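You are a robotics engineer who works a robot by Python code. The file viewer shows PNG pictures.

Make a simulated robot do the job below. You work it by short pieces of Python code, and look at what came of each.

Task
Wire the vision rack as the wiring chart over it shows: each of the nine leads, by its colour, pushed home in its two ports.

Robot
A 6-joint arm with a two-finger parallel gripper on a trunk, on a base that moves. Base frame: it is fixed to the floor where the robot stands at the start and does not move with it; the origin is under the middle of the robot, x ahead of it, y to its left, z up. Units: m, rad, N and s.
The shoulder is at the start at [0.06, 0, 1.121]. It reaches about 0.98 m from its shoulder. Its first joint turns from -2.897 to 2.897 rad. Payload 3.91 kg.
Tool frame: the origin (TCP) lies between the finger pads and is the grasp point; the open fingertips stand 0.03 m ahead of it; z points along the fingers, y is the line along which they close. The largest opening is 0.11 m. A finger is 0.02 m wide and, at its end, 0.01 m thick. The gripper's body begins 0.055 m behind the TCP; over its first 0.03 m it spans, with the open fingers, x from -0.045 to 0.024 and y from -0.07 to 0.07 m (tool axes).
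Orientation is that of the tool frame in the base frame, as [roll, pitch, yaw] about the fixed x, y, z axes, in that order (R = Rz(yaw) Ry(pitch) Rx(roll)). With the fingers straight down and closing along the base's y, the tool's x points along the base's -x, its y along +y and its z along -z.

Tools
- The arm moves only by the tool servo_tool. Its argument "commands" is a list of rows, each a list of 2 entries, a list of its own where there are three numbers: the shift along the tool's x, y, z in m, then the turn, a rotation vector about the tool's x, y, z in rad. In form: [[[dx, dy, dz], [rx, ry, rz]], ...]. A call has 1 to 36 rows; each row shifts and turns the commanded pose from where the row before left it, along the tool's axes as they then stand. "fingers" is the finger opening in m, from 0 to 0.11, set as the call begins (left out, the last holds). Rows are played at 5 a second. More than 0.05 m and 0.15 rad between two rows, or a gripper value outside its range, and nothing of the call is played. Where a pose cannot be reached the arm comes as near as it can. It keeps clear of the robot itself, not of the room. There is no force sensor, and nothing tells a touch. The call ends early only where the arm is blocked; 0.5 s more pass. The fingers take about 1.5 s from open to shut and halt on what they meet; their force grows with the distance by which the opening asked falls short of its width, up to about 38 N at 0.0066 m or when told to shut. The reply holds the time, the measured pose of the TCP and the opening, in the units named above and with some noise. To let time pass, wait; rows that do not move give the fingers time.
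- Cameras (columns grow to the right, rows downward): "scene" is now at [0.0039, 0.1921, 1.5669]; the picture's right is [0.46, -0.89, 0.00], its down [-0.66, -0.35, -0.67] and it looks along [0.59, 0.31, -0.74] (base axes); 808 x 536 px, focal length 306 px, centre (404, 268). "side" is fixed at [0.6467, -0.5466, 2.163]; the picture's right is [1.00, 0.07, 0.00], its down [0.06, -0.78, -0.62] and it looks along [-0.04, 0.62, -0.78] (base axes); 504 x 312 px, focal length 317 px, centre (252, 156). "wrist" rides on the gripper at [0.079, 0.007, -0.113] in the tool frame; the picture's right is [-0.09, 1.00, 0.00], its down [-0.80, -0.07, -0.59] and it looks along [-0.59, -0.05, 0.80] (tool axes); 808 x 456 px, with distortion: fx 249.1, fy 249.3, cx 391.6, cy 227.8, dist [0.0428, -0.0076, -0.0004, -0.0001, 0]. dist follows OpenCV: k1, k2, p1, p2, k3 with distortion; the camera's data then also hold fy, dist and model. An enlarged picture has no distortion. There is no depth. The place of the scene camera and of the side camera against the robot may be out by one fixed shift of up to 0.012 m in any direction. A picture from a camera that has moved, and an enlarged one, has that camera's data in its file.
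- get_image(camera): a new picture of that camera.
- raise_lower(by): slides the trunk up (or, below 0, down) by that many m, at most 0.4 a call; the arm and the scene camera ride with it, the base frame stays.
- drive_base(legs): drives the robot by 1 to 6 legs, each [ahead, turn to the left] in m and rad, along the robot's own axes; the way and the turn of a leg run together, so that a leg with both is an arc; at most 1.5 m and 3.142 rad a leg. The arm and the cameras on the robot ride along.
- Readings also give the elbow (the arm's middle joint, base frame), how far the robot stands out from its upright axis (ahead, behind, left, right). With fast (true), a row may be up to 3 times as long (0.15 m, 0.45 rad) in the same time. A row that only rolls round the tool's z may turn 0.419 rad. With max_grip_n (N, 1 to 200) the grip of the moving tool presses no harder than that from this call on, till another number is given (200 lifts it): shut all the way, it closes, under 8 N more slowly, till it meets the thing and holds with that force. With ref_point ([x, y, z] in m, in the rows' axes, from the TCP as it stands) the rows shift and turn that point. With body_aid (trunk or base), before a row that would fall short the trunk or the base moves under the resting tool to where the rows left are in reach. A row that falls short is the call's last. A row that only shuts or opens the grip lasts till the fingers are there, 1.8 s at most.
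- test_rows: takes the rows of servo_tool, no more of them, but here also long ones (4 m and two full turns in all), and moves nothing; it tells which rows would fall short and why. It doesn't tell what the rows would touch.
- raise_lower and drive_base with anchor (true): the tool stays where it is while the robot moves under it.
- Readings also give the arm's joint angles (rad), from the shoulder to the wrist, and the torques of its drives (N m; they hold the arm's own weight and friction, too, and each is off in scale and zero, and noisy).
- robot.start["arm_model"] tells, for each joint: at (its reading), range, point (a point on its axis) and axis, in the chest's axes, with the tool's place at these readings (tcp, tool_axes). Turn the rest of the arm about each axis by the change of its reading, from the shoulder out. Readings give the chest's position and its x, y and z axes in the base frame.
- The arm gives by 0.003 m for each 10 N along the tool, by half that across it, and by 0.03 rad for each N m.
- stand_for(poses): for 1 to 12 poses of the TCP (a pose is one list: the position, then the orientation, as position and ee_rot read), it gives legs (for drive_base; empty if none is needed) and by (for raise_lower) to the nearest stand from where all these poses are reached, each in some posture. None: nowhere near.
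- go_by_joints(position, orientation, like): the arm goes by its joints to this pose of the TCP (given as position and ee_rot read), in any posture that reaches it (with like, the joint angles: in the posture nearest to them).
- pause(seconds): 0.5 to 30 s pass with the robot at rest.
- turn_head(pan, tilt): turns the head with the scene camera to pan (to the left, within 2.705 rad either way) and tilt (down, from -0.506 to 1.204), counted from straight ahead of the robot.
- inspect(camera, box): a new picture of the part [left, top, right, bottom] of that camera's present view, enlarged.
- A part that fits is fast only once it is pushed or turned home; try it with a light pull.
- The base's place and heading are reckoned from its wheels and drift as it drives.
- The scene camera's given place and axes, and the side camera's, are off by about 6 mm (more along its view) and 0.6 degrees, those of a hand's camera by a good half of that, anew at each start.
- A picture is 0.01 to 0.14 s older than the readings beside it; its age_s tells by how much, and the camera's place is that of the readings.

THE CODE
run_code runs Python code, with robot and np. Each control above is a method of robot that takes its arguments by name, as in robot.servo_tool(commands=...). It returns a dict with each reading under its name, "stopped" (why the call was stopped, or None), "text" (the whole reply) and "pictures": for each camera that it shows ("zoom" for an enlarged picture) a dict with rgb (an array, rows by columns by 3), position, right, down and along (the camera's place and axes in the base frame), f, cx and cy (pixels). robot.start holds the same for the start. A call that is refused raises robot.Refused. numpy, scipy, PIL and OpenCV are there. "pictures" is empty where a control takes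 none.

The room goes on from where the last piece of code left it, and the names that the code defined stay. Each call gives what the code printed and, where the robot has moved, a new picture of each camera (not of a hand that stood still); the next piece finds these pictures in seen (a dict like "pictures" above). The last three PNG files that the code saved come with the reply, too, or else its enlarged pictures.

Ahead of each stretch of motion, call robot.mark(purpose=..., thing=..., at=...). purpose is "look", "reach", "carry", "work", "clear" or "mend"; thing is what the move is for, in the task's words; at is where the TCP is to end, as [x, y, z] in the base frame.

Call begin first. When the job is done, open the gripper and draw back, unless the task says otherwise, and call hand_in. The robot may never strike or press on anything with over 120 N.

Request:
begin()

```text
The code runs in /workdir/runs/start0.
time_s: 0.0
position: [0.4386, -0.2214, 1.2487]
ee_rot: [-3.141, -0.001, 3.141]
width: 0.1102
joint angles: [0.529, 0.087, 0.0, 1.756, 0.0, 1.299, -0.529]
joint torques: [0.1, -12.06, -1.15, -9.48, -0.14, -0.24, 0.22]
elbow: [0.1218, -0.0384, 1.5184]
trunk travel left (down, up): [-0.546, 0.064]
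robot x, y, heading: [0.0019, 0.0017, 0.001]
stands out: [0.492, 0.26, 0.275, 0.292]
chest position: [0.0002, -0.0011, 1.1212]
chest axes: [[1.0, 0.0, -0.0001], [0.0, 1.0, 0.0], [0.0001, 0.0, 1.0]]
head pan, tilt: [0.483, 0.84]
at 0 s; pictures: scene, wrist, side
```

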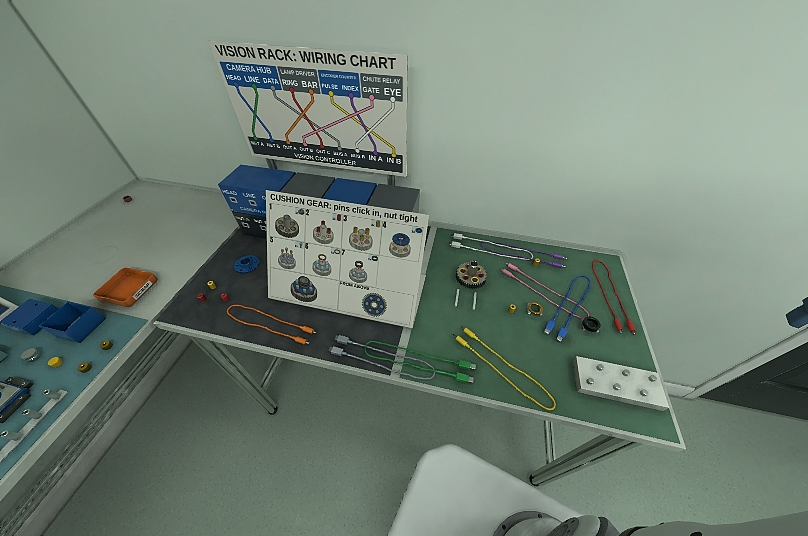

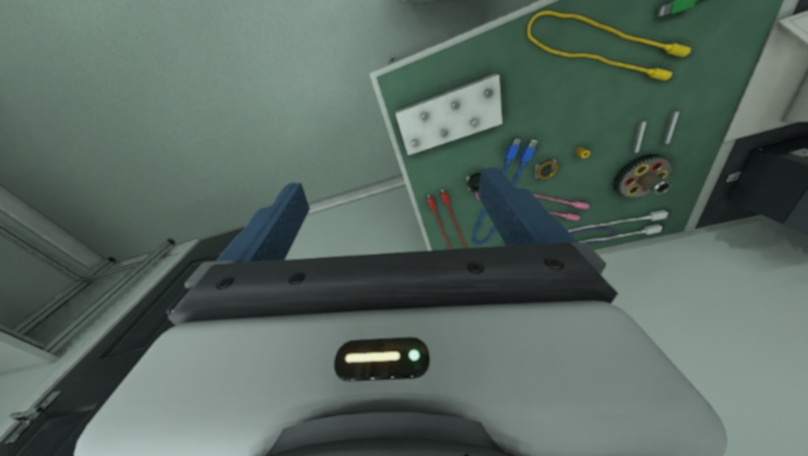

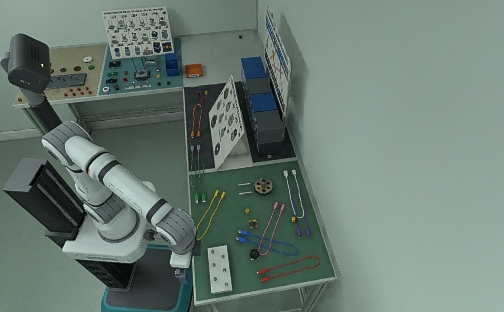

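```python
from PIL import Image
import json
print({k:v for k,v in robot.start.items() if k not in('pictures','text')})
def sv(p,name):
    Image.fromarray(p['rgb']).save(name)
def zoom(cam,box,name=None):
    r=robot.inspect(camera=cam,box=box)
    p=r['pictures']['zoom']
    if name: sv(p,name)
    return p
z1=zoom('scene',[200,30,430,190],'z1.png')
z2=zoom('scene',[190,150,450,340],'z2.png')
z3=zoom('side',[170,10,330,180],'z3.png')
print({k:v for k,v in z1.items() if k!='rgb'}, z1['rgb'].shape)
```

```text
{'stopped': None, 'time_s': 0.0, 'position': [0.4386, -0.2214, 1.2487], 'ee_rot': [-3.141, -0.001, 3.141], 'width': 0.1102, 'joint angles': [0.529, 0.087, 0.0, 1.756, 0.0, 1.299, -0.529], 'joint torques': [0.1, -12.06, -1.15, -9.48, -0.14, -0.24, 0.22], 'elbow': [0.1218, -0.0384, 1.5184], 'trunk travel left (down, up)': [-0.546, 0.064], 'robot x, y, heading': [0.0019, 0.0017, 0.001], 'stands out': [0.492, 0.26, 0.275, 0.292], 'chest position': [0.0002, -0.0011, 1.1212], 'chest axes': [[1.0, 0.0, -0.0001], [0.0, 1.0, 0.0], [0.0001, 0.0, 1.0]], 'head pan, tilt': [0.483, 0.84], 'arm_model': {'at': [0.52936, 0.08674, 0.0, 1.75563, -0.00035, 1.29835, -0.52814], 'range': [[-2.86234, 2.86234], [-1.46608, 2.05949], [0.0, 0.0], [0.03491, 2.56563], [-2.86234, 2.86234], [-2.00713, 2.00713], [-3.00197, 3.00197]], 'point': [[0.0599, 0.0, -0.1598], [0.0599, 0.0, 0.0002], [0.0689, -0.0053, 0.1197], [0.1223, -0.0365, 0.3954], [0.2295, -0.0992, 0.4], [0.4388, -0.2216, 0.3325], [0.4388, -0.2217, 0.2625]], 'axis': [[0.0001, 0.0, -1.0], [0.5049, 0.8632, 0.0], [0.0, 0.0, 0.0], [0.5049, 0.8632, 0.0], [0.8315, -0.4864, -0.2683], [0.5048, 0.8632, -0.0003], [0.0007, -0.0007, -1.0]], 'slides': [False, False, False, False, False, False, False], 'tcp': [0.4389, -0.2218, 0.1275], 'tool_axes':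 [[-1.0, 0.0011, -0.0007], [0.0011, 1.0, -0.0007], [0.0007, -0.0007, -1.0]]}}
{'position': array([0.0039, 0.1921, 1.5669]), 'right': array([ 0.4646, -0.8855,  0.    ]), 'down': array([-0.6591, -0.3458, -0.6679]), 'along': array([ 0.5914,  0.3103, -0.7443]), 'f': 1026.7, 'cx': 702.2, 'cy': 797.3, 'age_s': 0.025} (536, 808, 3)
at 0 s; pictures: z1.png, z2.png, z3.png
```

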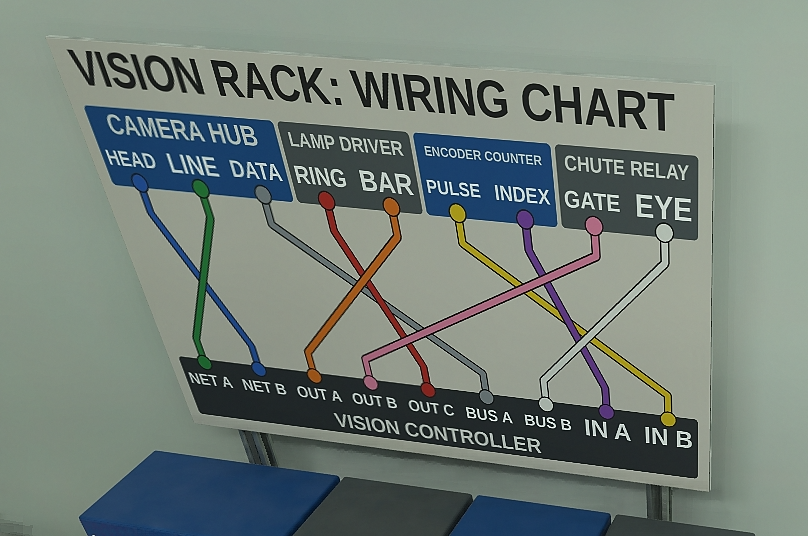

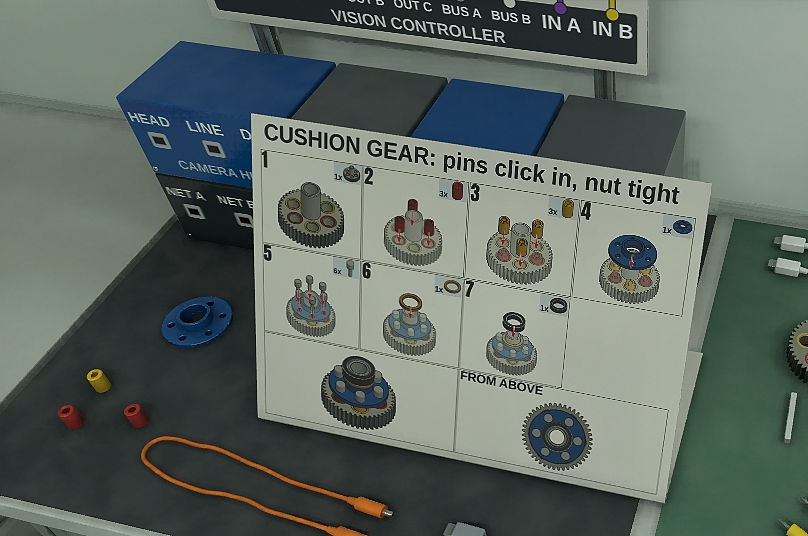

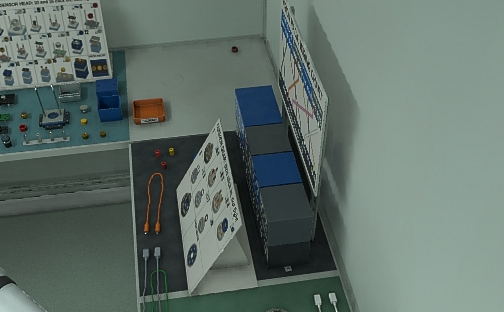

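```python
z1=zoom('side',[200,70,300,180],'z1.png')
z2=zoom('scene',[200,280,480,420],'z2.png')
z3=zoom('scene',[420,210,700,440],'z3.png')
```

```text
at 0 s; pictures: z1.png, z2.png, z3.png
```

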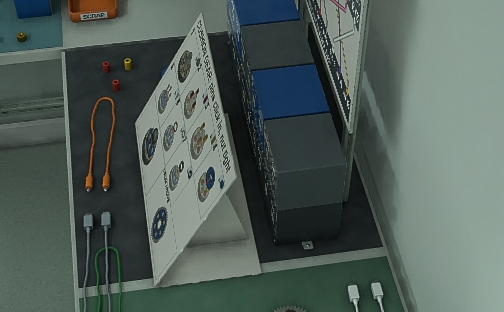

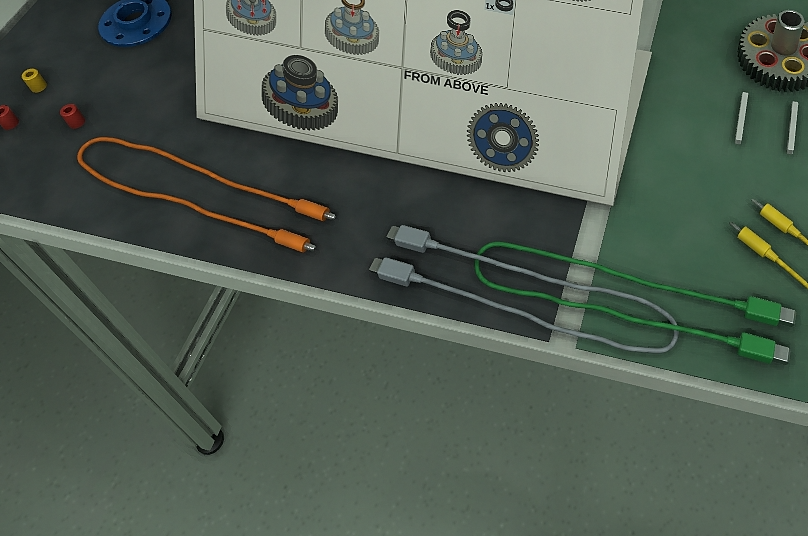

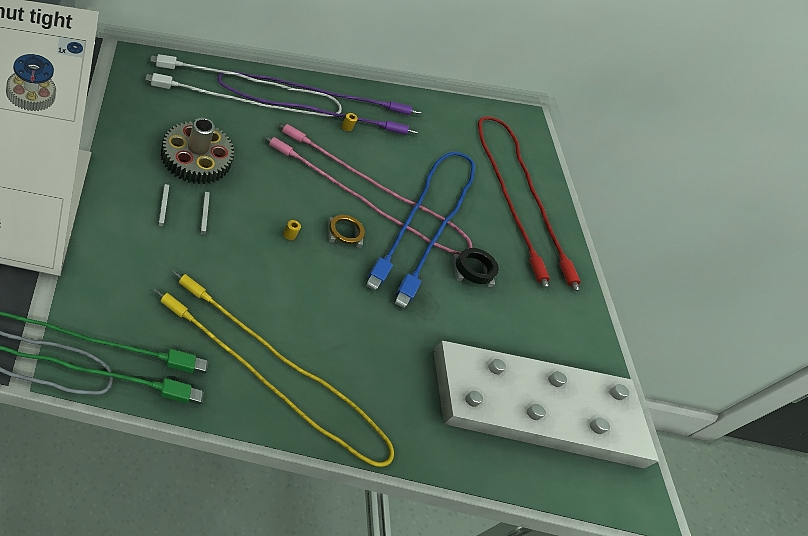

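```python
import cv2
from scipy.spatial.transform import Rotation as Rot
np.set_printoptions(precision=4,suppress=True,linewidth=160)
def ray(p,u,v):
    if 'dist' in p and p.get('dist') is not None:
        K=np.array([[p['f'],0,p['cx']],[0,p.get('fy',p['f']),p['cy']],[0,0,1.]])
        x,y=cv2.undistortPoints(np.array([[[u,v]]],float),K,np.array(p['dist'],float))[0,0]
    else:
        x=(u-p['cx'])/p['f']; y=(v-p['cy'])/p.get('fy',p['f'])
    d=x*np.array(p['right'])+y*np.array(p['down'])+np.array(p['along'])
    return np.array(p['position']),d/np.linalg.norm(d)
def proj(p,X):
    X=np.atleast_2d(X)-np.array(p['position'])
    c=np.stack([X@np.array(p['right']),X@np.array(p['down']),X@np.array(p['along'])],1)
    x=c[:,0]/c[:,2];y=c[:,1]/c[:,2]
    if 'dist' in p and p.get('dist') is not None:
        k1,k2,p1,p2,k3=p['dist']; r2=x*x+y*y
        f=1+k1*r2+k2*r2**2+k3*r2**3
        x,y=x*f+2*p1*x*y+p2*(r2+2*x*x), y*f+p1*(r2+2*y*y)+2*p2*x*y
    return np.stack([p['f']*x+p['cx'],p.get('fy',p['f'])*y+p['cy']],1).squeeze()
def onz(p,u,v,z):
    o,d=ray(p,u,v); return o+d*(z-o[2])/d[2]
def tri(*obs):
    A=np.zeros((3,3));b=np.zeros(3);rs=[]
    for p,u,v in obs:
        o,d=ray(p,u,v);M=np.eye(3)-np.outer(d,d);A+=M;b+=M@o;rs.append((o,M))
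    X=np.linalg.solve(A,b)
    return X,[round(float(np.linalg.norm(M@(X-o))),4) for o,M in rs]
S0=robot.start['pictures']['scene'];D0=robot.start['pictures']['side'];W0=robot.start['pictures']['wrist']
for p in (S0,D0,W0): print({k:v for k,v in p.items() if k!='rgb'})
zs1=z1 # side zoom
zc=zoom('scene',[190,150,450,340])
print('card top left',tri((zc,251,114),(zs1,201,13)))
print('card top right',tri((zc,712,183),(zs1,236,178)))
print('card bot right',tri((zc,665,501),(zs1,156,287)))
print('card bot left',tri((zc,258,417),(zs1,136,125)))
print('base back right',tri((zc,703,353),(zs1,261,274)))
print('rack top front right',tri((zc,556,138),(zs1,276,173)))
print('rack top back right',tri((zc,686,110),(zs1,342,166)))
print('red bush',tri((zc,134,410),(zs1,115,83)))
print('yellow bush',tri((zc,96,374),(zs1,128,61)))
print('table corners',tri((S0,684,447),(D0,194,305)),tri((S0,620,251),(D0,340,279)),tri((S0,154,323),(D0,183,87)))
```

```text
{'position': array([0.0039, 0.1921, 1.5669]), 'right': array([ 0.4646, -0.8855,  0.    ]), 'down': array([-0.6591, -0.3458, -0.6679]), 'along': array([ 0.5914,  0.3103, -0.7443]), 'f': 306.5, 'cx': 404.0, 'cy': 268.0, 'age_s': 0.025}
{'position': array([ 0.6467, -0.5466,  2.163 ]), 'right': array([0.9974, 0.0717, 0.    ]), 'down': array([ 0.0562, -0.7811, -0.6219]), 'along': array([-0.0446,  0.6203, -0.7831]), 'f': 316.8, 'cx': 252.0, 'cy': 156.0, 'age_s': 0.045}
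{'position': array([ 0.3607, -0.2137,  1.3609]), 'right': array([ 0.088 ,  0.9961, -0.0011]), 'down': array([ 0.8002, -0.07  ,  0.5957]), 'along': array([ 0.5932, -0.0533, -0.8033]), 'f': 249.1, 'cx': 391.6, 'cy': 227.8, 'fy': 249.3, 'dist': array([ 0.0428, -0.0076, -0.0004, -0.0001,  0.    ]), 'model': 'radial', 'age_s': 0.028}
card top left (array([0.4411, 0.8288, 1.1103]), [0.0022, 0.0022])
card top right (array([0.5426, 0.4097, 1.1147]), [0.0034, 0.0034])
card bot right (array([0.3956, 0.3743, 0.8536]), [0.0045, 0.0045])
card bot left (array([0.2936, 0.7958, 0.8412]), [0.003, 0.003])
base back right (array([0.5817, 0.4205, 0.8498]), [0.0033, 0.0033])
rack top front right (array([0.6043, 0.5742, 1.0217]), [0.0427, 0.0427])
rack top back right (array([0.7138, 0.512 , 1.0506]), [0.0009, 0.0009])
red bush (array([0.2339, 0.8994, 0.8606]), [0.0039, 0.0039])
yellow bush (array([0.2495, 0.9768, 0.8574]), [0.0039, 0.0039])
table corners (array([ 0.4024, -0.2526,  0.8484]), [0.0014, 0.0014]) (array([ 0.9757, -0.1104,  0.8451]), [0.0031, 0.0031]) (array([0.0856, 1.0312, 0.8321]), [0.0093, 0.0093])
at 0 s; pictures: 008_zoom.png
```

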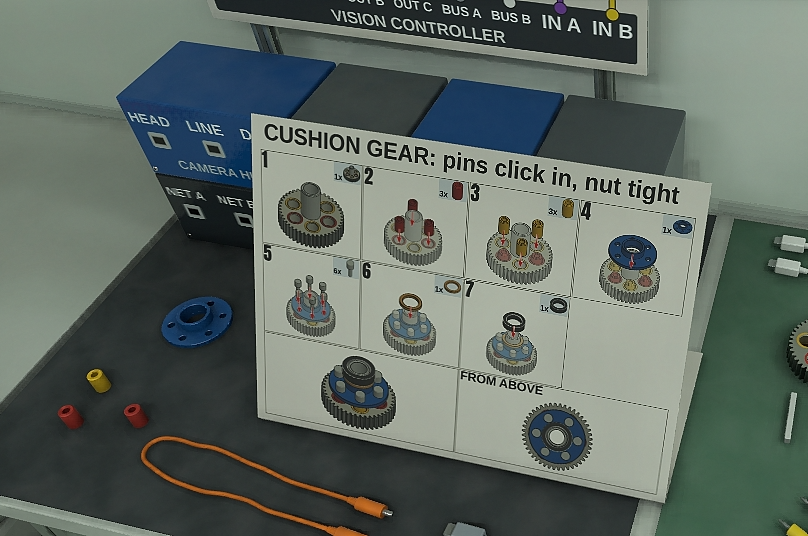

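```python
z1=zoom('side',[205,115,289,170],'z1.png')
z2=zoom('side',[0,0,220,130],'z2.png')
z3=zoom('scene',[200,160,335,250],'z3.png')
```

```text
at 0 s; pictures: z1.png, z2.png, z3.png
```

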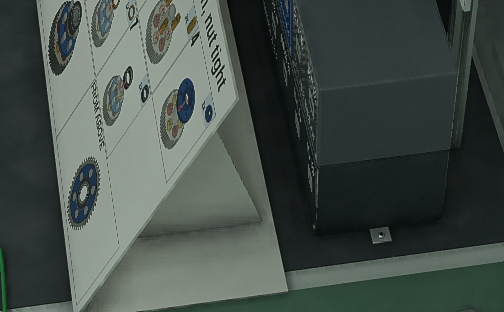

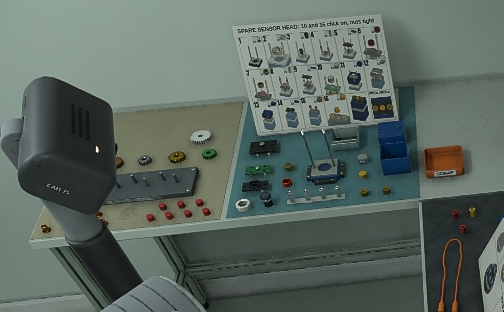

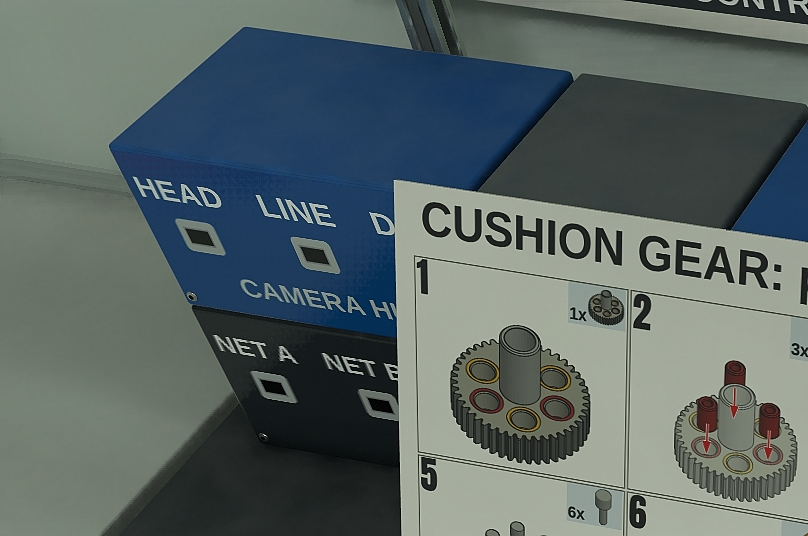

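```python
import time
z1=zoom('side',[0,130,260,312],'z1.png')
z2=zoom('side',[130,200,230,290],'z2.png')
z3=zoom('scene',[0,160,300,460],'z3.png')
print([m for m in dir(robot) if not m.startswith('_')])
```

```text
['Refused', 'start']
at 0 s; pictures: z1.png, z2.png, z3.png
```

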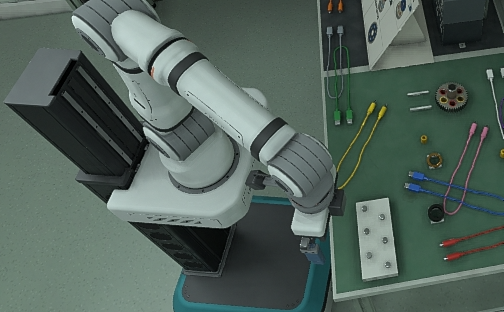

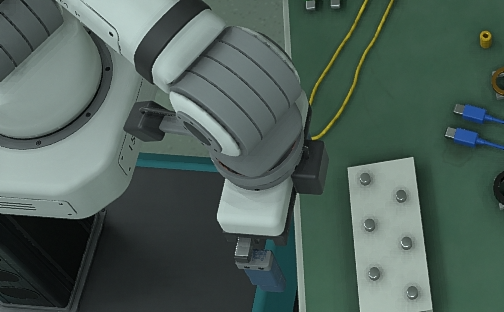

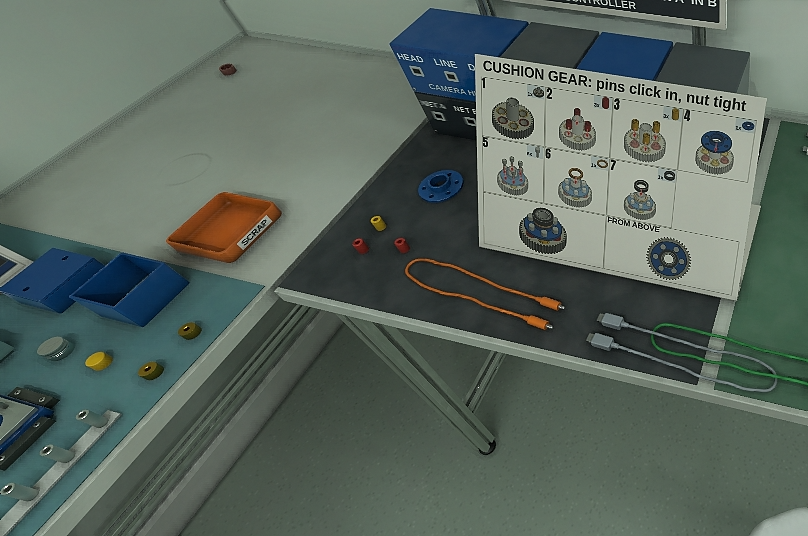

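```python
ZT=0.845
a=onz(S0,684,447,ZT);b=onz(S0,154,323,ZT);c=onz(S0,620,251,ZT)
print(a,b,c,np.degrees(np.arctan2(-(b-a)[0],(b-a)[1])),np.degrees(np.arctan2((c-a)[1],(c-a)[0])))
a2=onz(D0,194,305,ZT);b2=onz(D0,183,87,ZT);c2=onz(D0,340,279,ZT)
print(a2,b2,c2,np.degrees(np.arctan2(-(b2-a2)[0],(b2-a2)[1])),np.degrees(np.arctan2((c2-a2)[1],(c2-a2)[0])))
PHI=np.radians(13.8)
RT=Rot.from_euler('z',PHI).as_matrix()
def T2B(p): return np.asarray(p,float)@RT.T
def B2T(p): return np.asarray(p,float)@RT
def tiles(cam,box,n,m):
    l,t,r,bt=box;out=[]
    for i in range(n):
        for j in range(m):
            out.append(robot.inspect(camera=cam,box=[int(l+(r-l)*i/n),int(t+(bt-t)*j/m),int(l+(r-l)*(i+1)/n),int(t+(bt-t)*(j+1)/m)])['pictures']['zoom'])
    return out
def topmap(pics,ur,vr,z,res,grid=0.1):
    us=np.arange(ur[1],ur[0],-res);vs=np.arange(vr[1],vr[0],-res)
    U,V=np.meshgrid(us,vs,indexing='ij')
    P=T2B(np.stack([U.ravel(),V.ravel(),np.full(U.size,z)],1))
    img=np.zeros(U.shape+(3,),np.uint8)
    for p in pics:
        q=proj(p,P).reshape(U.shape+(2,)).astype(np.float32)
        front=((P-p['position'])@p['along']).reshape(U.shape)>0
        h,w=p['rgb'].shape[:2]
        ok=(q[...,0]>=0)&(q[...,0]<=w-1)&(q[...,1]>=0)&(q[...,1]<=h-1)&front
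        r=cv2.remap(np.ascontiguousarray(p['rgb']),q[...,0],q[...,1],cv2.INTER_LINEAR)
        img[ok]=r[ok]
    if grid:
        for u in np.arange(np.ceil(ur[0]/grid)*grid,ur[1],grid):
            y=int(round((ur[1]-u)/res));cv2.line(img,(0,y),(12,y),(255,255,0),1);cv2.putText(img,'%.2f'%u,(14,y+4),0,0.4,(255,255,0),1)
            for v in np.arange(np.ceil(vr[0]/grid)*grid,vr[1],grid):
                x=int(round((vr[1]-v)/res));cv2.drawMarker(img,(x,y),(255,255,0),cv2.MARKER_CROSS,5,1)
        for v in np.arange(np.ceil(vr[0]/grid)*grid,vr[1],grid):
            x=int(round((vr[1]-v)/res));cv2.putText(img,'%.2f'%v,(x-14,12),0,0.4,(255,255,0),1)
    return img
TS0=tiles('scene',[0,150,720,470],4,3)
TD0=tiles('side',[160,20,350,312],2,4)
Image.fromarray(topmap([S0]+TS0,(0.25,1.0),(-0.4,1.05),ZT,0.001)).save('m1.png')
Image.fromarray(topmap([D0]+TD0,(0.0,1.0),(-0.4,1.8),ZT,0.0015)).save('m2.png')
```

```text
[ 0.4054 -0.2538  0.845 ] [0.0826 1.0029 0.845 ] [ 0.9791 -0.1086  0.845 ] 14.408291660137783 14.203387407441506
[ 0.4007 -0.2528  0.845 ] [0.0889 1.0302 0.845 ] [ 0.9738 -0.1131  0.845 ] 13.657681677874079 13.690508425967506
at 0 s; pictures: m1.png, m2.png
```

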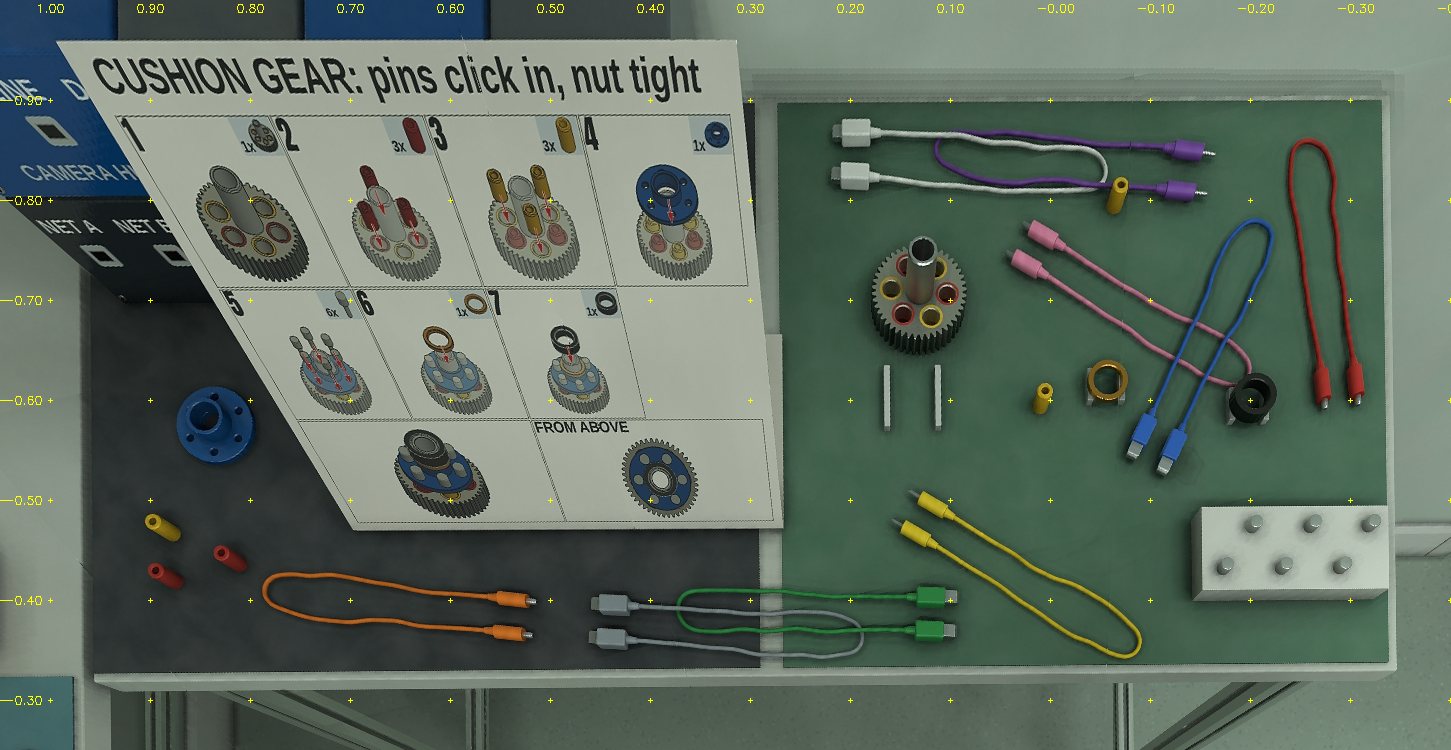

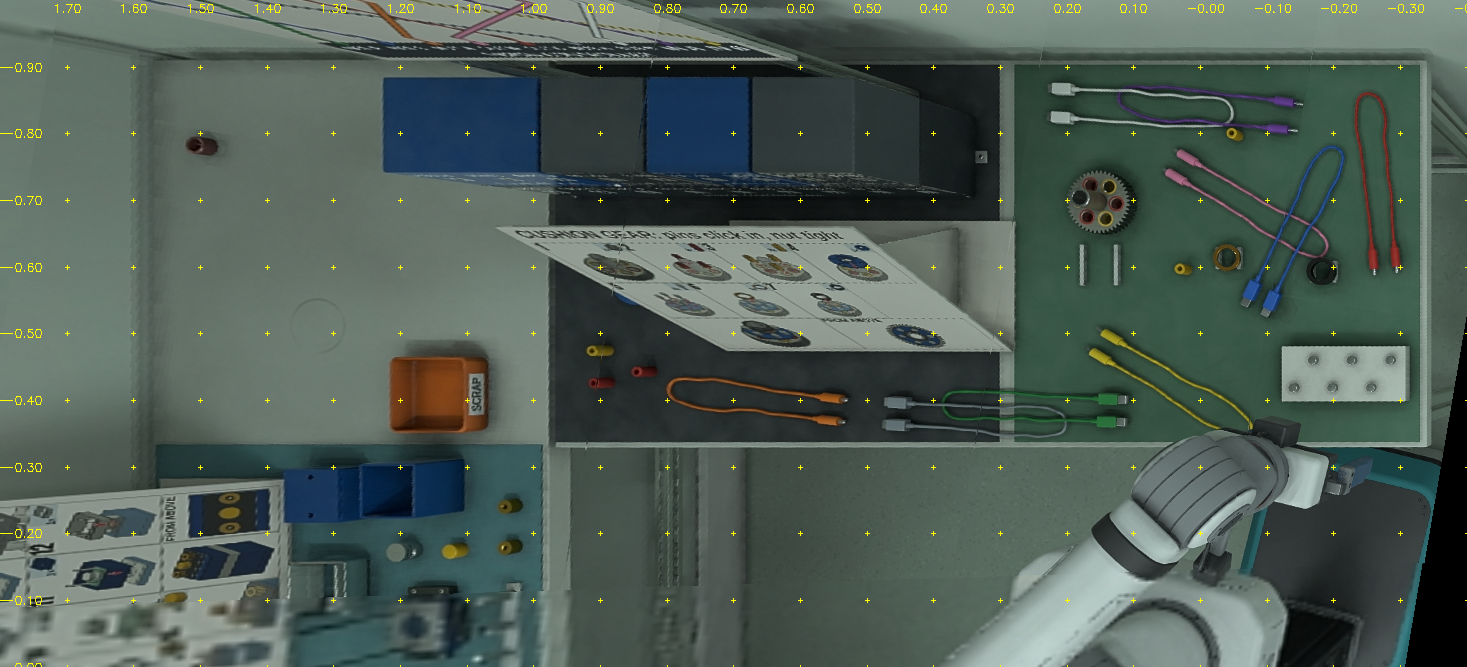

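```python
z1=zoom('scene',[320,315,455,405],'z1.png')
z2=zoom('scene',[440,215,575,305],'z2.png')
z3=zoom('scene',[515,260,650,350],'z3.png')
```

```text
at 0 s; pictures: z1.png, z2.png, z3.png
```

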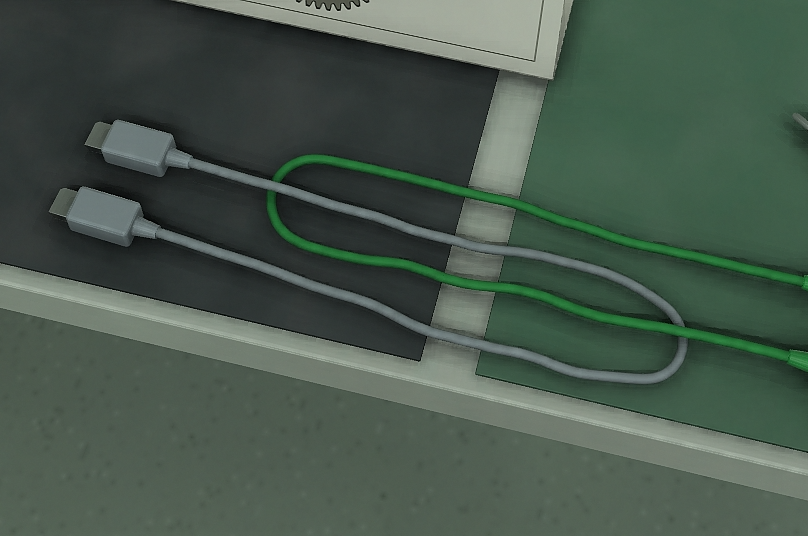

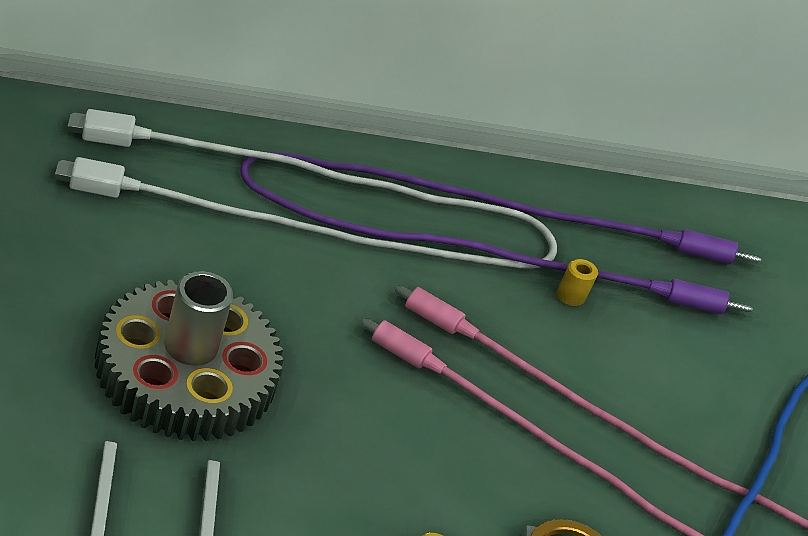

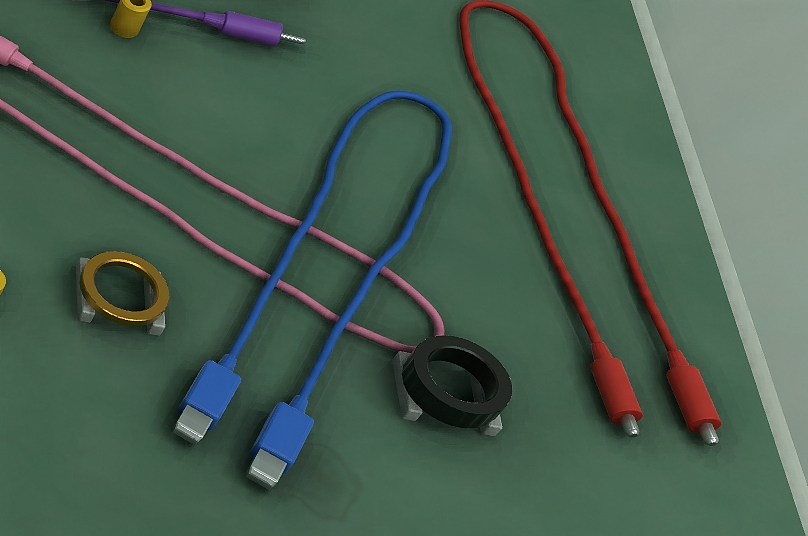

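```python
z1=zoom('wrist',[180,140,340,290],'z1.png')
z2=zoom('wrist',[450,130,620,280],'z2.png')
z3=zoom('side',[140,222,224,282],'z3.png')
```

```text
at 0 s; pictures: z1.png, z2.png, z3.png
```

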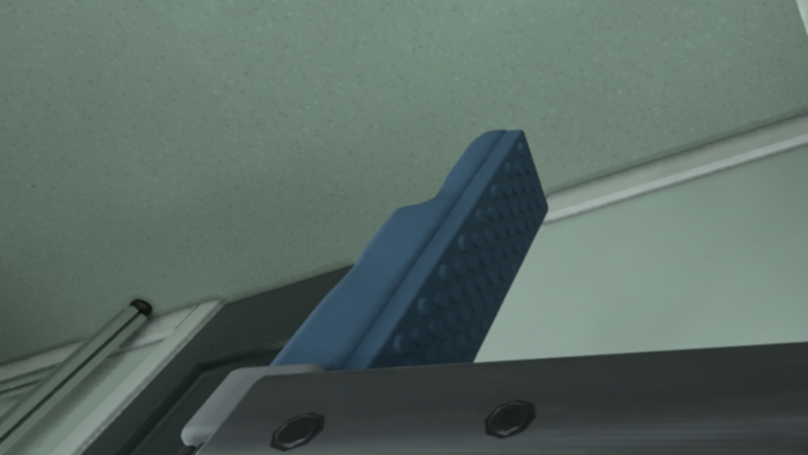

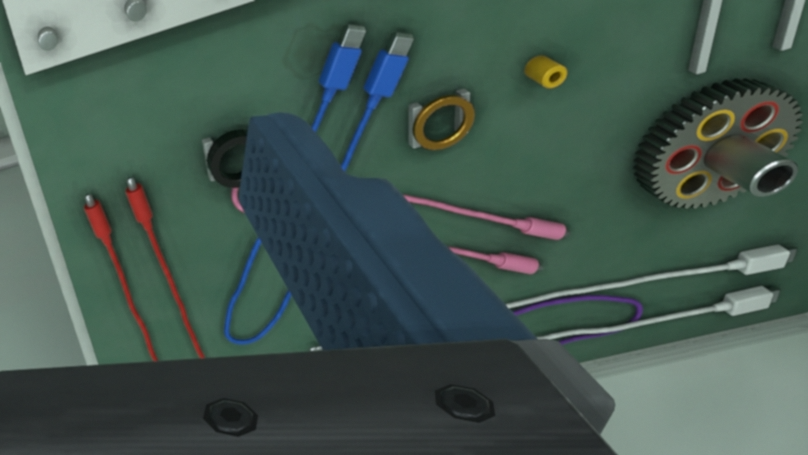

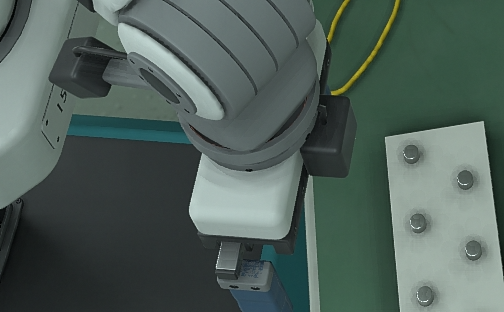

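```python
AM=robot.start['arm_model']
JI=[0,1,3,4,5,6]
Q0=np.array(AM['at']);PT=np.array(AM['point']);AX=np.array(AM['axis']);RNG=np.array(AM['range'])
TCP0=np.array(AM['tcp']);R0=np.array(AM['tool_axes']).T
def rodr(a,t):
    a=a/np.linalg.norm(a);K=np.array([[0,-a[2],a[1]],[a[2],0,-a[0]],[-a[1],a[0],0]])
    return np.eye(3)+np.sin(t)*K+(1-np.cos(t))*K@K
def fk(q,full=False):
    R=np.eye(3);t=np.zeros(3);ps=[];axs=[]
    for i in JI:
        ps.append(R@PT[i]+t);axs.append(R@AX[i])
        Ri=rodr(AX[i],q[i]-Q0[i]);ti=PT[i]-Ri@PT[i]
        t=R@ti+t;R=R@Ri
    if full: return R@TCP0+t,R@R0,np.array(ps),np.array(axs)
    return R@TCP0+t,R@R0
def ik(p,R,q0,it=60):
    q=np.array(q0,float)
    for k in range(it):
        pp,RR,ps,axs=fk(q,True)
        e=np.r_[p-pp,0.3*Rot.from_matrix(R@RR.T).as_rotvec()]
        if np.linalg.norm(e)<2e-5: break
        J=np.vstack([np.cross(axs,pp-ps).T,0.3*axs.T])
        dq=J.T@np.linalg.solve(J@J.T+1e-4*np.eye(6),e)
        dq*=min(1,0.4/np.abs(dq).max())
        q[JI]=np.clip(q[JI]+dq,RNG[JI,0],RNG[JI,1])
    return q,np.linalg.norm(e)
print(fk(np.zeros(7),True))
zsd=zoom('side',[0,130,260,312])
print('chest FL',[onz(S0,440,448,z) for z in (0.93,0.96)],[onz(zsd,258,90,z) for z in (0.93,0.96)])
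print('chest FR',[onz(zsd,240,210,z) for z in (0.93,0.96)],'BR',[onz(zsd,108,200,z) for z in (0.93,0.96)])
print('base',[(onz(zsd,176,305,z),onz(zsd,290,198,z),onz(zsd,322,305,z)) for z in (0.2,0.3)])
print('legs',B2T(onz(S0,272,411,0)),B2T(onz(S0,536,481,0)))
zz=zoom('scene',[100,320,720,536],'z1.png')
zz2=zoom('side',[0,0,200,200],'z2.png')
# tool geometry in side zoom z3
for nm,P in dict(cam=[0.079,0.007,-0.113],tip=[0,-0.055,0.03],body=[0.024,-0.07,-0.055],body2=[-0.045,-0.07,-0.055],bx=[-0.08,0,-0.13]).items():
    X=np.array(robot.start['position'])+Rot.from_euler('xyz',robot.start['ee_rot']).apply(P);print(nm,proj(z3,X))
```

```text
(array([0.0599, 0.    , 0.9753]), array([[ 1.    , -0.0002, -0.0001],
       [ 0.0002,  1.    ,  0.0001],
       [ 0.0001, -0.0001,  1.    ]]), array([[ 0.0599,  0.    , -0.1598],
       [ 0.0599,  0.    ,  0.0002],
       [ 0.0977,  0.    ,  0.4002],
       [ 0.0599,  0.    ,  0.5186],
       [ 0.0599,  0.0001,  0.7703],
       [ 0.0599,  0.    ,  0.8403]]), array([[ 0.0001,  0.    , -1.    ],
       [-0.0001,  1.    , -0.0001],
       [-0.0001,  1.    , -0.0001],
       [ 0.    ,  0.    ,  1.    ],
       [-0.0001,  1.    , -0.0001],
       [-0.0001,  0.0001,  1.    ]]))
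chest FL [array([0.149 , 0.1939, 0.93  ]), array([0.1421, 0.1938, 0.96  ])] [array([0.1159, 0.2389, 0.93  ]), array([0.1288, 0.2198, 0.96  ])]
chest FR [array([ 0.1647, -0.094 ,  0.93  ]), array([ 0.1765, -0.105 ,  0.96  ])] BR [array([-0.1534, -0.0925,  0.93  ]), array([-0.1339, -0.1035,  0.96  ])]
base [(array([-0.239 , -0.1619,  0.2   ]), array([0.0539, 0.2332, 0.2   ]), array([ 0.2479, -0.1269,  0.2   ])), (array([-0.1938, -0.1815,  0.3   ]), array([0.0841, 0.1935, 0.3   ]), array([ 0.2682, -0.1483,  0.3   ]))]
legs [0.3581 0.9202 0.    ] [ 0.3732 -0.3096  0.    ]
cam [105.3327  89.9623]
tip [277.624  311.9879]
body [198.7546 286.9129]
body2 [332.419  296.9683]
bx [406.8924 110.9773]
at 0 s; pictures: z1.png, z2.png
```

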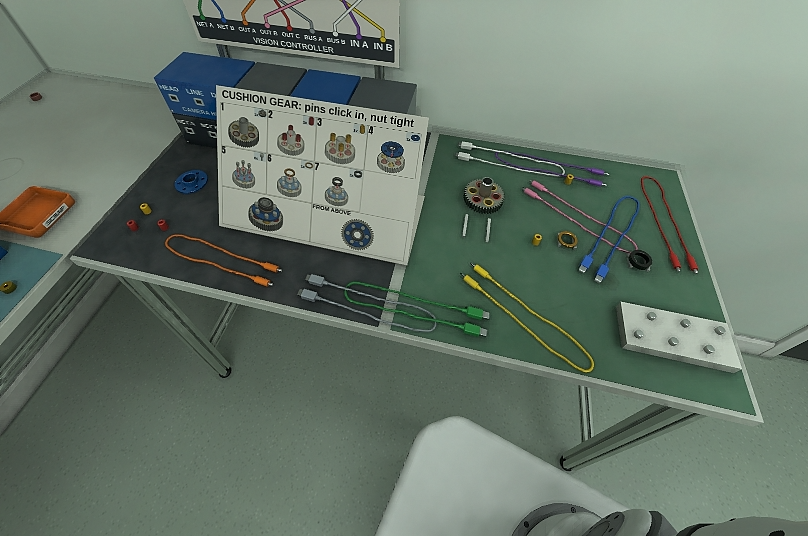

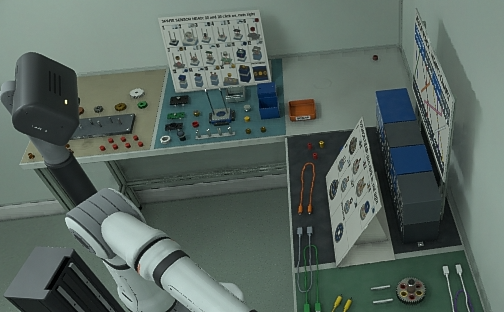

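```python
rad=np.radians;deg=np.degrees
def Rtool(psi,th,roll=0):
    psi,th=rad(psi),rad(th)
    z=np.array([np.cos(th)*np.cos(psi),np.cos(th)*np.sin(psi),-np.sin(th)])
    y=np.array([-np.sin(psi),np.cos(psi),0]);x=np.cross(y,z)
    R=np.stack([x,y,z],1)
    if roll: R=rodr(np.array([np.cos(psi),np.sin(psi),0]),rad(roll))@R
    return R
def Rz(a): return Rot.from_euler('z',a).as_matrix()
def iks(p,R,stand,seeds=None):
    u,v,h,z=stand;Rc=Rz(rad(h));pc=Rc.T@(np.array(p)-[u,v,z]);Rr=Rc.T@R
    j1=-np.arctan2(pc[1],pc[0]-0.06);best=None
    for j7 in (0,1.6,-1.6,2.8,-2.8):
        q,e=ik(pc,Rr,[j1,0.5,0,1.4,0,1.2,j7])
        if e<1e-3 and abs(q[4])<1.7: return q
    return None
def Rcard(alpha,sgn):
    dn=np.array([-0.5,0,-0.866]);a=rad(alpha);z=np.cos(a)*dn+np.sin(a)*np.array([0,1,0.]);y=sgn*np.array([-0.866,0,0.5]);return np.stack([np.cross(y,z),y,z],1)
picks=dict(orange=(0.40,0.538,-94),grey=(0.395,0.437,88),green=(0.369,0.121,-90),yellow=(0.495,0.115,58),white=(0.824,0.195,90),purple=(0.81,-0.131,-96),pink=(0.735,0.024,59),blue=(0.57,-0.094,155),red=(0.614,-0.273,-176))
for vb in (0.58,0.45,0.3,0.15):
    st=(0.18,vb,90,1.17);print('--- base v',vb)
    if vb>0.5:
        for sg in (1,-1):
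            print('card',sg,iks([0.62,0.485,1.105],Rcard(30,sg),st),iks([0.645,1.21,1.105],Rcard(30,sg),st),iks([0.645,1.21,1.165],Rcard(30,sg),st))
    for k,(u,v,ps) in picks.items():
        R=Rtool(ps,60);print(k,iks(np.array([u,v,0.852])-R@[0.005,0,0.024],R,st))
    R=Rtool(0,60)
    for v in (0.89,0.65,0.39):
        print('port',v,iks(np.array([0.68,v,0.895])-R@[0.005,0,0.024],R,st),iks(np.array([0.68,v,0.995])-R@[0.005,0,0.024],R,st))
zw=zoom('wrist',[180,140,340,290]);zw2=zoom('wrist',[450,130,620,280])
Rs=Rot.from_euler('xyz',robot.start['ee_rot']).as_matrix();ps=np.array(robot.start['position'])
for x in (0.01,-0.01): print(proj(zw,ps+Rs@[x,-0.055,0.03]),proj(zw2,ps+Rs@[x,0.055,0.03]))
```

```text
--- base v 0.58
card 1 [ 2.0238  0.6643  0.      1.5854  0.263   1.5731 -1.9736] [ 0.8696  1.031   0.      0.8709  0.7485  1.3326 -0.9462] [ 0.8696  0.9888  0.      0.7906  0.7323  1.423  -0.8621]
card -1 [2.0238 0.6643 0.     1.5854 0.263  1.5731 1.168 ] [0.8696 1.0311 0.     0.8707 0.7485 1.3327 2.1955] [0.8696 0.9889 0.     0.7904 0.7323 1.4231 2.2796]
orange None
grey None
green [ 2.7085  0.856   0.      2.0488  0.7222 -0.323  -0.3151]
yellow [ 2.7482  1.1722  0.      1.1933  0.4641  1.1429 -2.4639]
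white None
purple None
pink None
blue None
red None
port 0.89 None [ 1.0004  0.5438  0.      2.0538 -1.2558  0.2881  1.7502]
port 0.65 [ 1.5449  0.6961  0.      2.2624  0.0392 -0.3407 -0.0145] [ 1.5449  0.4341  0.      2.2811  0.1342 -0.0979 -0.1111]
port 0.39 None [ 2.1409  0.5435  0.      2.054   1.2553  0.2879 -1.7496]
--- base v 0.45
orange None
grey [2.2849 0.7946 0.     2.5359 1.2125 0.4286 2.7818]
green [ 2.5457  0.7928  0.      2.3822  0.5652 -0.5516  0.0359]
yellow [ 2.6578  0.9675  0.      1.7054  0.6113  0.8516 -2.5966]
white None
purple None
pink [ 2.4322  1.6281  0.      0.1972  0.4956  1.5049 -1.9722]
blue None
red None
port 0.89 [ 0.7981  0.8688  0.      1.7594 -1.2568  0.376   1.9361] [ 0.7981  0.6785  0.      1.7757 -0.9078  0.4591  1.5553]
port 0.65 [ 1.2257  0.7168  0.      2.1895  0.5848 -0.3115 -0.2606] [ 1.2258  0.4696  0.      2.2074  1.3803 -0.173  -1.0758]
port 0.39 [ 1.8692  0.711   0.      2.209  -0.4888 -0.3179  0.2074] [ 1.8692  0.46    0.      2.2271 -1.2455 -0.1555  0.9814]
--- base v 0.3
orange None
grey None
green None
yellow [ 2.4927  0.8356  0.      2.128   0.9588  0.6078 -2.848 ]
white [ 1.9745  1.2502  0.      1.0138  0.5261  1.1567 -2.2586]
purple [ 2.1072  1.4229  0.      0.6322 -0.5966  0.9418  1.4621]
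pink [ 2.2832  1.1478  0.      1.2509  0.6496  0.9519 -2.1832]
blue [ 2.367   1.2503  0.      1.0138 -0.1805  1.3761  2.862 ]
red None
port 0.89 [ 0.6341  1.0683  0.      1.2841 -0.7817  0.6089  1.5501] [ 0.6341  0.9082  0.      1.3024 -0.6612  0.7157  1.3977]
port 0.65 None [ 0.9311  0.5799  0.      1.9791 -1.1287  0.3368  1.6783]
port 0.39 [ 1.4937  0.6969  0.      2.2594  0.1163 -0.3391 -0.043 ] [ 1.4937  0.4356  0.      2.278   0.3889 -0.1018 -0.3204]
--- base v 0.15
orange [ 0.4794  0.898   0.      1.9087 -0.2706  0.8405  2.965 ]
grey None
green None
yellow [2.204  0.7903 0.     2.4326 1.6375 0.5234 2.9784]
white [ 1.7626  1.1429  0.      1.2626  0.6451  0.9548 -2.2017]
purple [ 1.9169  1.2019  0.      1.1245 -0.7249  0.8219  1.8366]
pink [ 2.0833  0.9956  0.      1.6296  0.8776  0.7073 -2.279 ]
blue None
red [ 2.289   1.3194  0.      0.8587 -0.3706  1.3647  2.5048]
port 0.89 None None
port 0.65 [ 0.725   0.9358  0.      1.5939 -1.0277  0.4527  1.7537] [ 0.7249  0.7586  0.      1.6104 -0.7955  0.5519  1.4894]
port 0.39 [ 1.138   0.731   0.      2.1429  0.7881 -0.3003 -0.3846] [ 1.1381  0.4922  0.      2.1607 -1.5441  0.2115  1.924 ]
[525.3833 140.7162] [242.6666 127.3815]
[552.2613 221.2578] [231.449  213.9864]
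at 0 s; pictures: 044_zoom.png, 045_zoom.png
```

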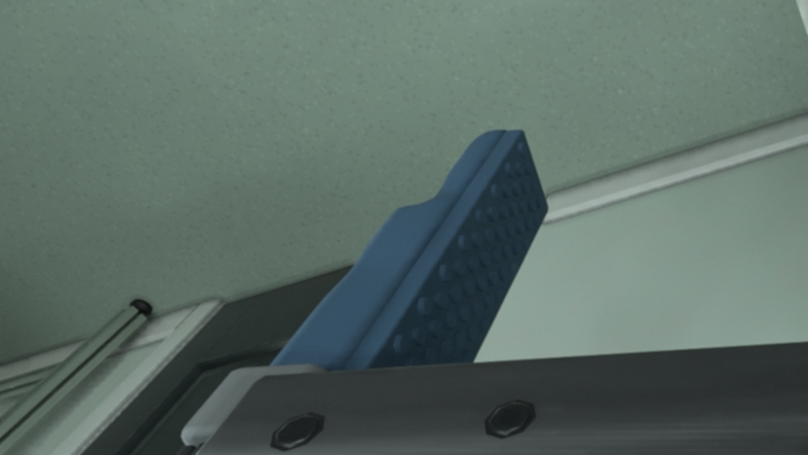

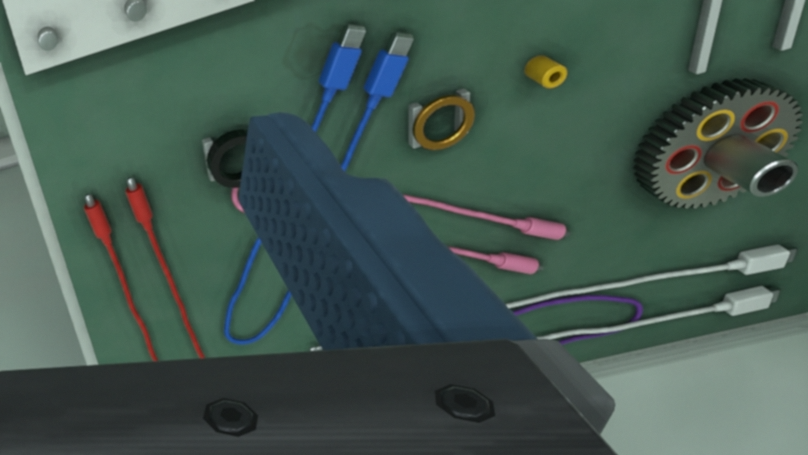

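```python
L1=np.hypot(0.0378,0.4);A1=np.arctan2(0.0378,0.4);L2=np.hypot(0.0378,0.3701);A2=np.arctan2(-0.0378,0.3701)
def Ry(a): return np.array([[np.cos(a),0,np.sin(a)],[0,1,0],[-np.sin(a),0,np.cos(a)]])
def Rz(a): return np.array([[np.cos(a),-np.sin(a),0],[np.sin(a),np.cos(a),0],[0,0,1]])
def aik(p,R,stand,flip=1):
    u,v,h,z=stand;Rc=Rz(rad(h));pc=Rc.T@(np.array(p)-[u,v,z]);Rr=Rc.T@R
    w=pc-0.205*Rr[:,2]-[0.06,0,0]
    j1=-np.arctan2(w[1],w[0]);r=np.hypot(w[0],w[1]);d=np.hypot(r,w[2])
    c=(d*d-L1*L1-L2*L2)/(2*L1*L2)
    if abs(c)>1: return None,d
    g=np.arccos(c);j4=g+A1-A2
    j2=np.arctan2(r,w[2])-np.arctan2(L2*np.sin(g),L1+L2*np.cos(g))-A1
    M=(Rz(-j1)@Ry(j2+j4)).T@Rr
    j6=flip*np.arccos(np.clip(M[2,2],-1,1));j5=np.arctan2(flip*M[1,2],flip*M[0,2]);j7=np.arctan2(flip*M[2,1],-flip*M[2,0])
    return np.array([j1,j2,0,j4,j5,j6,j7]),d
print(aik(robot.start['position'],Rs,(0,0,0,1.1212)))
def good(p,R,st):
    q,d=aik(p,R,st)
    return q is not None and d<0.755 and q[3]<2.48 and 0.3<q[5]<1.92 and abs(q[6])<2.9 and abs(q[4])<2.3 and abs(q[0])<2.55
G=np.array([0.005,0,0.024])
def rngs(f):
    vs=np.arange(-0.05,0.631,0.02);ok=[f(v) for v in vs];s='';st=None
    for v,o in zip(list(vs)+[9],ok+[False]):
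        if o and st is None: st=v
        if not o and st is not None: s+='[%.2f,%.2f]'%(st,pv);st=None
        pv=v
    return s
for ub in (0.05,0.10,0.15):
  for zb in (0.95,1.03,1.12):
    print('== u',ub,'z',zb)
    out=[]
    for k,(u,v,ps_) in picks.items():
        R=Rtool(ps_,60);out.append(k+rngs(lambda vb:good(np.array([u,v,0.852])-R@G,R,(ub,vb,90,zb))))
    print(' '.join(out));out=[]
    R=Rtool(0,60)
    for v in (0.89,0.77,0.65,0.52,0.39):
        out.append('p%.2f'%v+rngs(lambda vb:all(good(np.array([uu,v,zz])-R@G,R,(ub,vb,90,zb)) for zz in (0.895,0.995) for uu in (0.62,0.685))))
    print(' '.join(out))
```

```text
(array([ 0.5287,  0.086 ,  0.    ,  1.7562, -0.0011,  1.3   , -0.5278]), np.float64(0.5504667759239275))
== u 0.05 z 0.95
orange[-0.05,0.63] grey[-0.05,0.63] green[-0.05,0.63] yellow[-0.05,0.53] white purple pink[-0.05,0.27] blue red[-0.05,-0.01]
p0.89[0.35,0.63] p0.77[0.23,0.63] p0.65[0.11,0.63] p0.52[-0.01,0.63] p0.39[-0.05,0.63]
== u 0.05 z 1.03
orange[-0.05,0.63] grey[-0.05,0.63] green[-0.05,0.11][0.23,0.63] yellow[-0.05,0.53] white purple pink[-0.05,0.27] blue red[-0.05,0.01]
p0.89[0.33,0.61] p0.77[0.21,0.49] p0.65[0.09,0.37] p0.52[-0.05,0.25] p0.39[-0.05,0.11][0.55,0.63]
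== u 0.05 z 1.12
orange[-0.05,0.63] grey[-0.05,0.17][0.39,0.63] green[-0.05,-0.03][0.33,0.63] yellow[-0.05,0.53] white purple pink[-0.05,0.27] blue red[-0.05,-0.01]
p0.89[0.31,0.53] p0.77[0.19,0.41] p0.65[0.07,0.29] p0.52[-0.05,0.17] p0.39[-0.05,0.03][0.63,0.63]
== u 0.1 z 0.95
orange[-0.05,0.63] grey[-0.05,0.17][0.37,0.63] green[-0.05,0.01][0.33,0.57] yellow[-0.05,0.45] white[-0.05,0.21] purple[-0.05,0.11] pink[-0.05,0.33] blue[0.27,0.27] red[-0.05,0.07]
p0.89[0.31,0.63] p0.77[0.19,0.61] p0.65[0.07,0.49] p0.52[-0.05,0.35][0.57,0.63] p0.39[-0.05,0.23][0.43,0.63]
== u 0.1 z 1.03
orange[-0.05,0.49] grey[-0.05,0.11][0.41,0.63] green[-0.05,-0.01][0.35,0.57] yellow[-0.05,0.45] white[-0.05,0.23] purple[-0.05,0.13] pink[-0.05,0.35] blue[0.29,0.29] red[-0.05,0.09]
p0.89[0.27,0.59] p0.77[0.15,0.47] p0.65[0.03,0.35] p0.52[-0.05,0.23] p0.39[-0.05,0.09][0.57,0.63]
== u 0.1 z 1.12
orange[-0.05,0.33] grey[-0.05,0.05][0.53,0.63] green[0.43,0.55] yellow[0.09,0.45] white[-0.05,0.21] purple[-0.05,0.13] pink[-0.05,0.35] blue[0.29,0.29] red[-0.05,0.09]
p0.89[0.25,0.53] p0.77[0.13,0.41] p0.65[0.01,0.29] p0.52[-0.05,0.17] p0.39[-0.05,0.03][0.63,0.63]
== u 0.15 z 0.95
orange[-0.05,0.41] grey[-0.05,0.07][0.47,0.61] green[-0.05,-0.05][0.39,0.49] yellow[0.07,0.37] white[-0.05,0.33] purple[-0.05,0.23] pink[-0.05,0.39] blue[0.25,0.33] red[-0.05,0.15]
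p0.89[0.27,0.63] p0.77[0.15,0.57] p0.65[0.03,0.45] p0.52[-0.05,0.33][0.59,0.63] p0.39[-0.05,0.19][0.47,0.63]
== u 0.15 z 1.03
orange[-0.05,0.39] grey[-0.03,0.05][0.49,0.61] green[0.41,0.47] yellow[0.11,0.37] white[-0.05,0.35] purple[-0.05,0.25] pink[-0.05,0.39] blue[0.27,0.33] red[-0.05,0.15]
p0.89[0.23,0.59] p0.77[0.11,0.47] p0.65[-0.01,0.35] p0.52[-0.05,0.23] p0.39[-0.05,0.09][0.57,0.63]
== u 0.15 z 1.12
orange[-0.05,0.13] grey[-0.05,-0.03] green[0.49,0.49] yellow[0.19,0.37] white[-0.05,0.35] purple[-0.05,0.25] pink[-0.05,0.39] blue[0.29,0.33] red[-0.05,0.15]
p0.89[0.23,0.53] p0.77[0.11,0.41] p0.65[-0.01,0.29] p0.52[-0.05,0.15] p0.39[-0.05,0.03][0.63,0.63]
at 0 s; pictures: none, as the robot has not moved
```

```python
wz=zoom('wrist',[350,0,620,260],'z1.png')
wz2=zoom('wrist',[560,0,808,260],'z2.png')
a=onz(W0,371,73,ZT);b=onz(W0,545,2,ZT);c=onz(W0,430,250,ZT)
print(a,b,c,deg(np.arctan2(-(b-a)[0],(b-a)[1])),deg(np.arctan2((c-a)[1],(c-a)[0])))
print(B2T(a),B2T(tri((W0,371,73),(S0,685,448),(D0,194,305))[0]))
```

```text
[ 0.4035 -0.2542  0.845 ] [0.3404 0.0196 0.845 ] [ 0.8267 -0.1492  0.845 ] 12.984487340302548 13.932879390035513
[ 0.3313 -0.3431  0.845 ] [ 0.3302 -0.3422  0.8488]
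at 0 s; pictures: z1.png, z2.png
```

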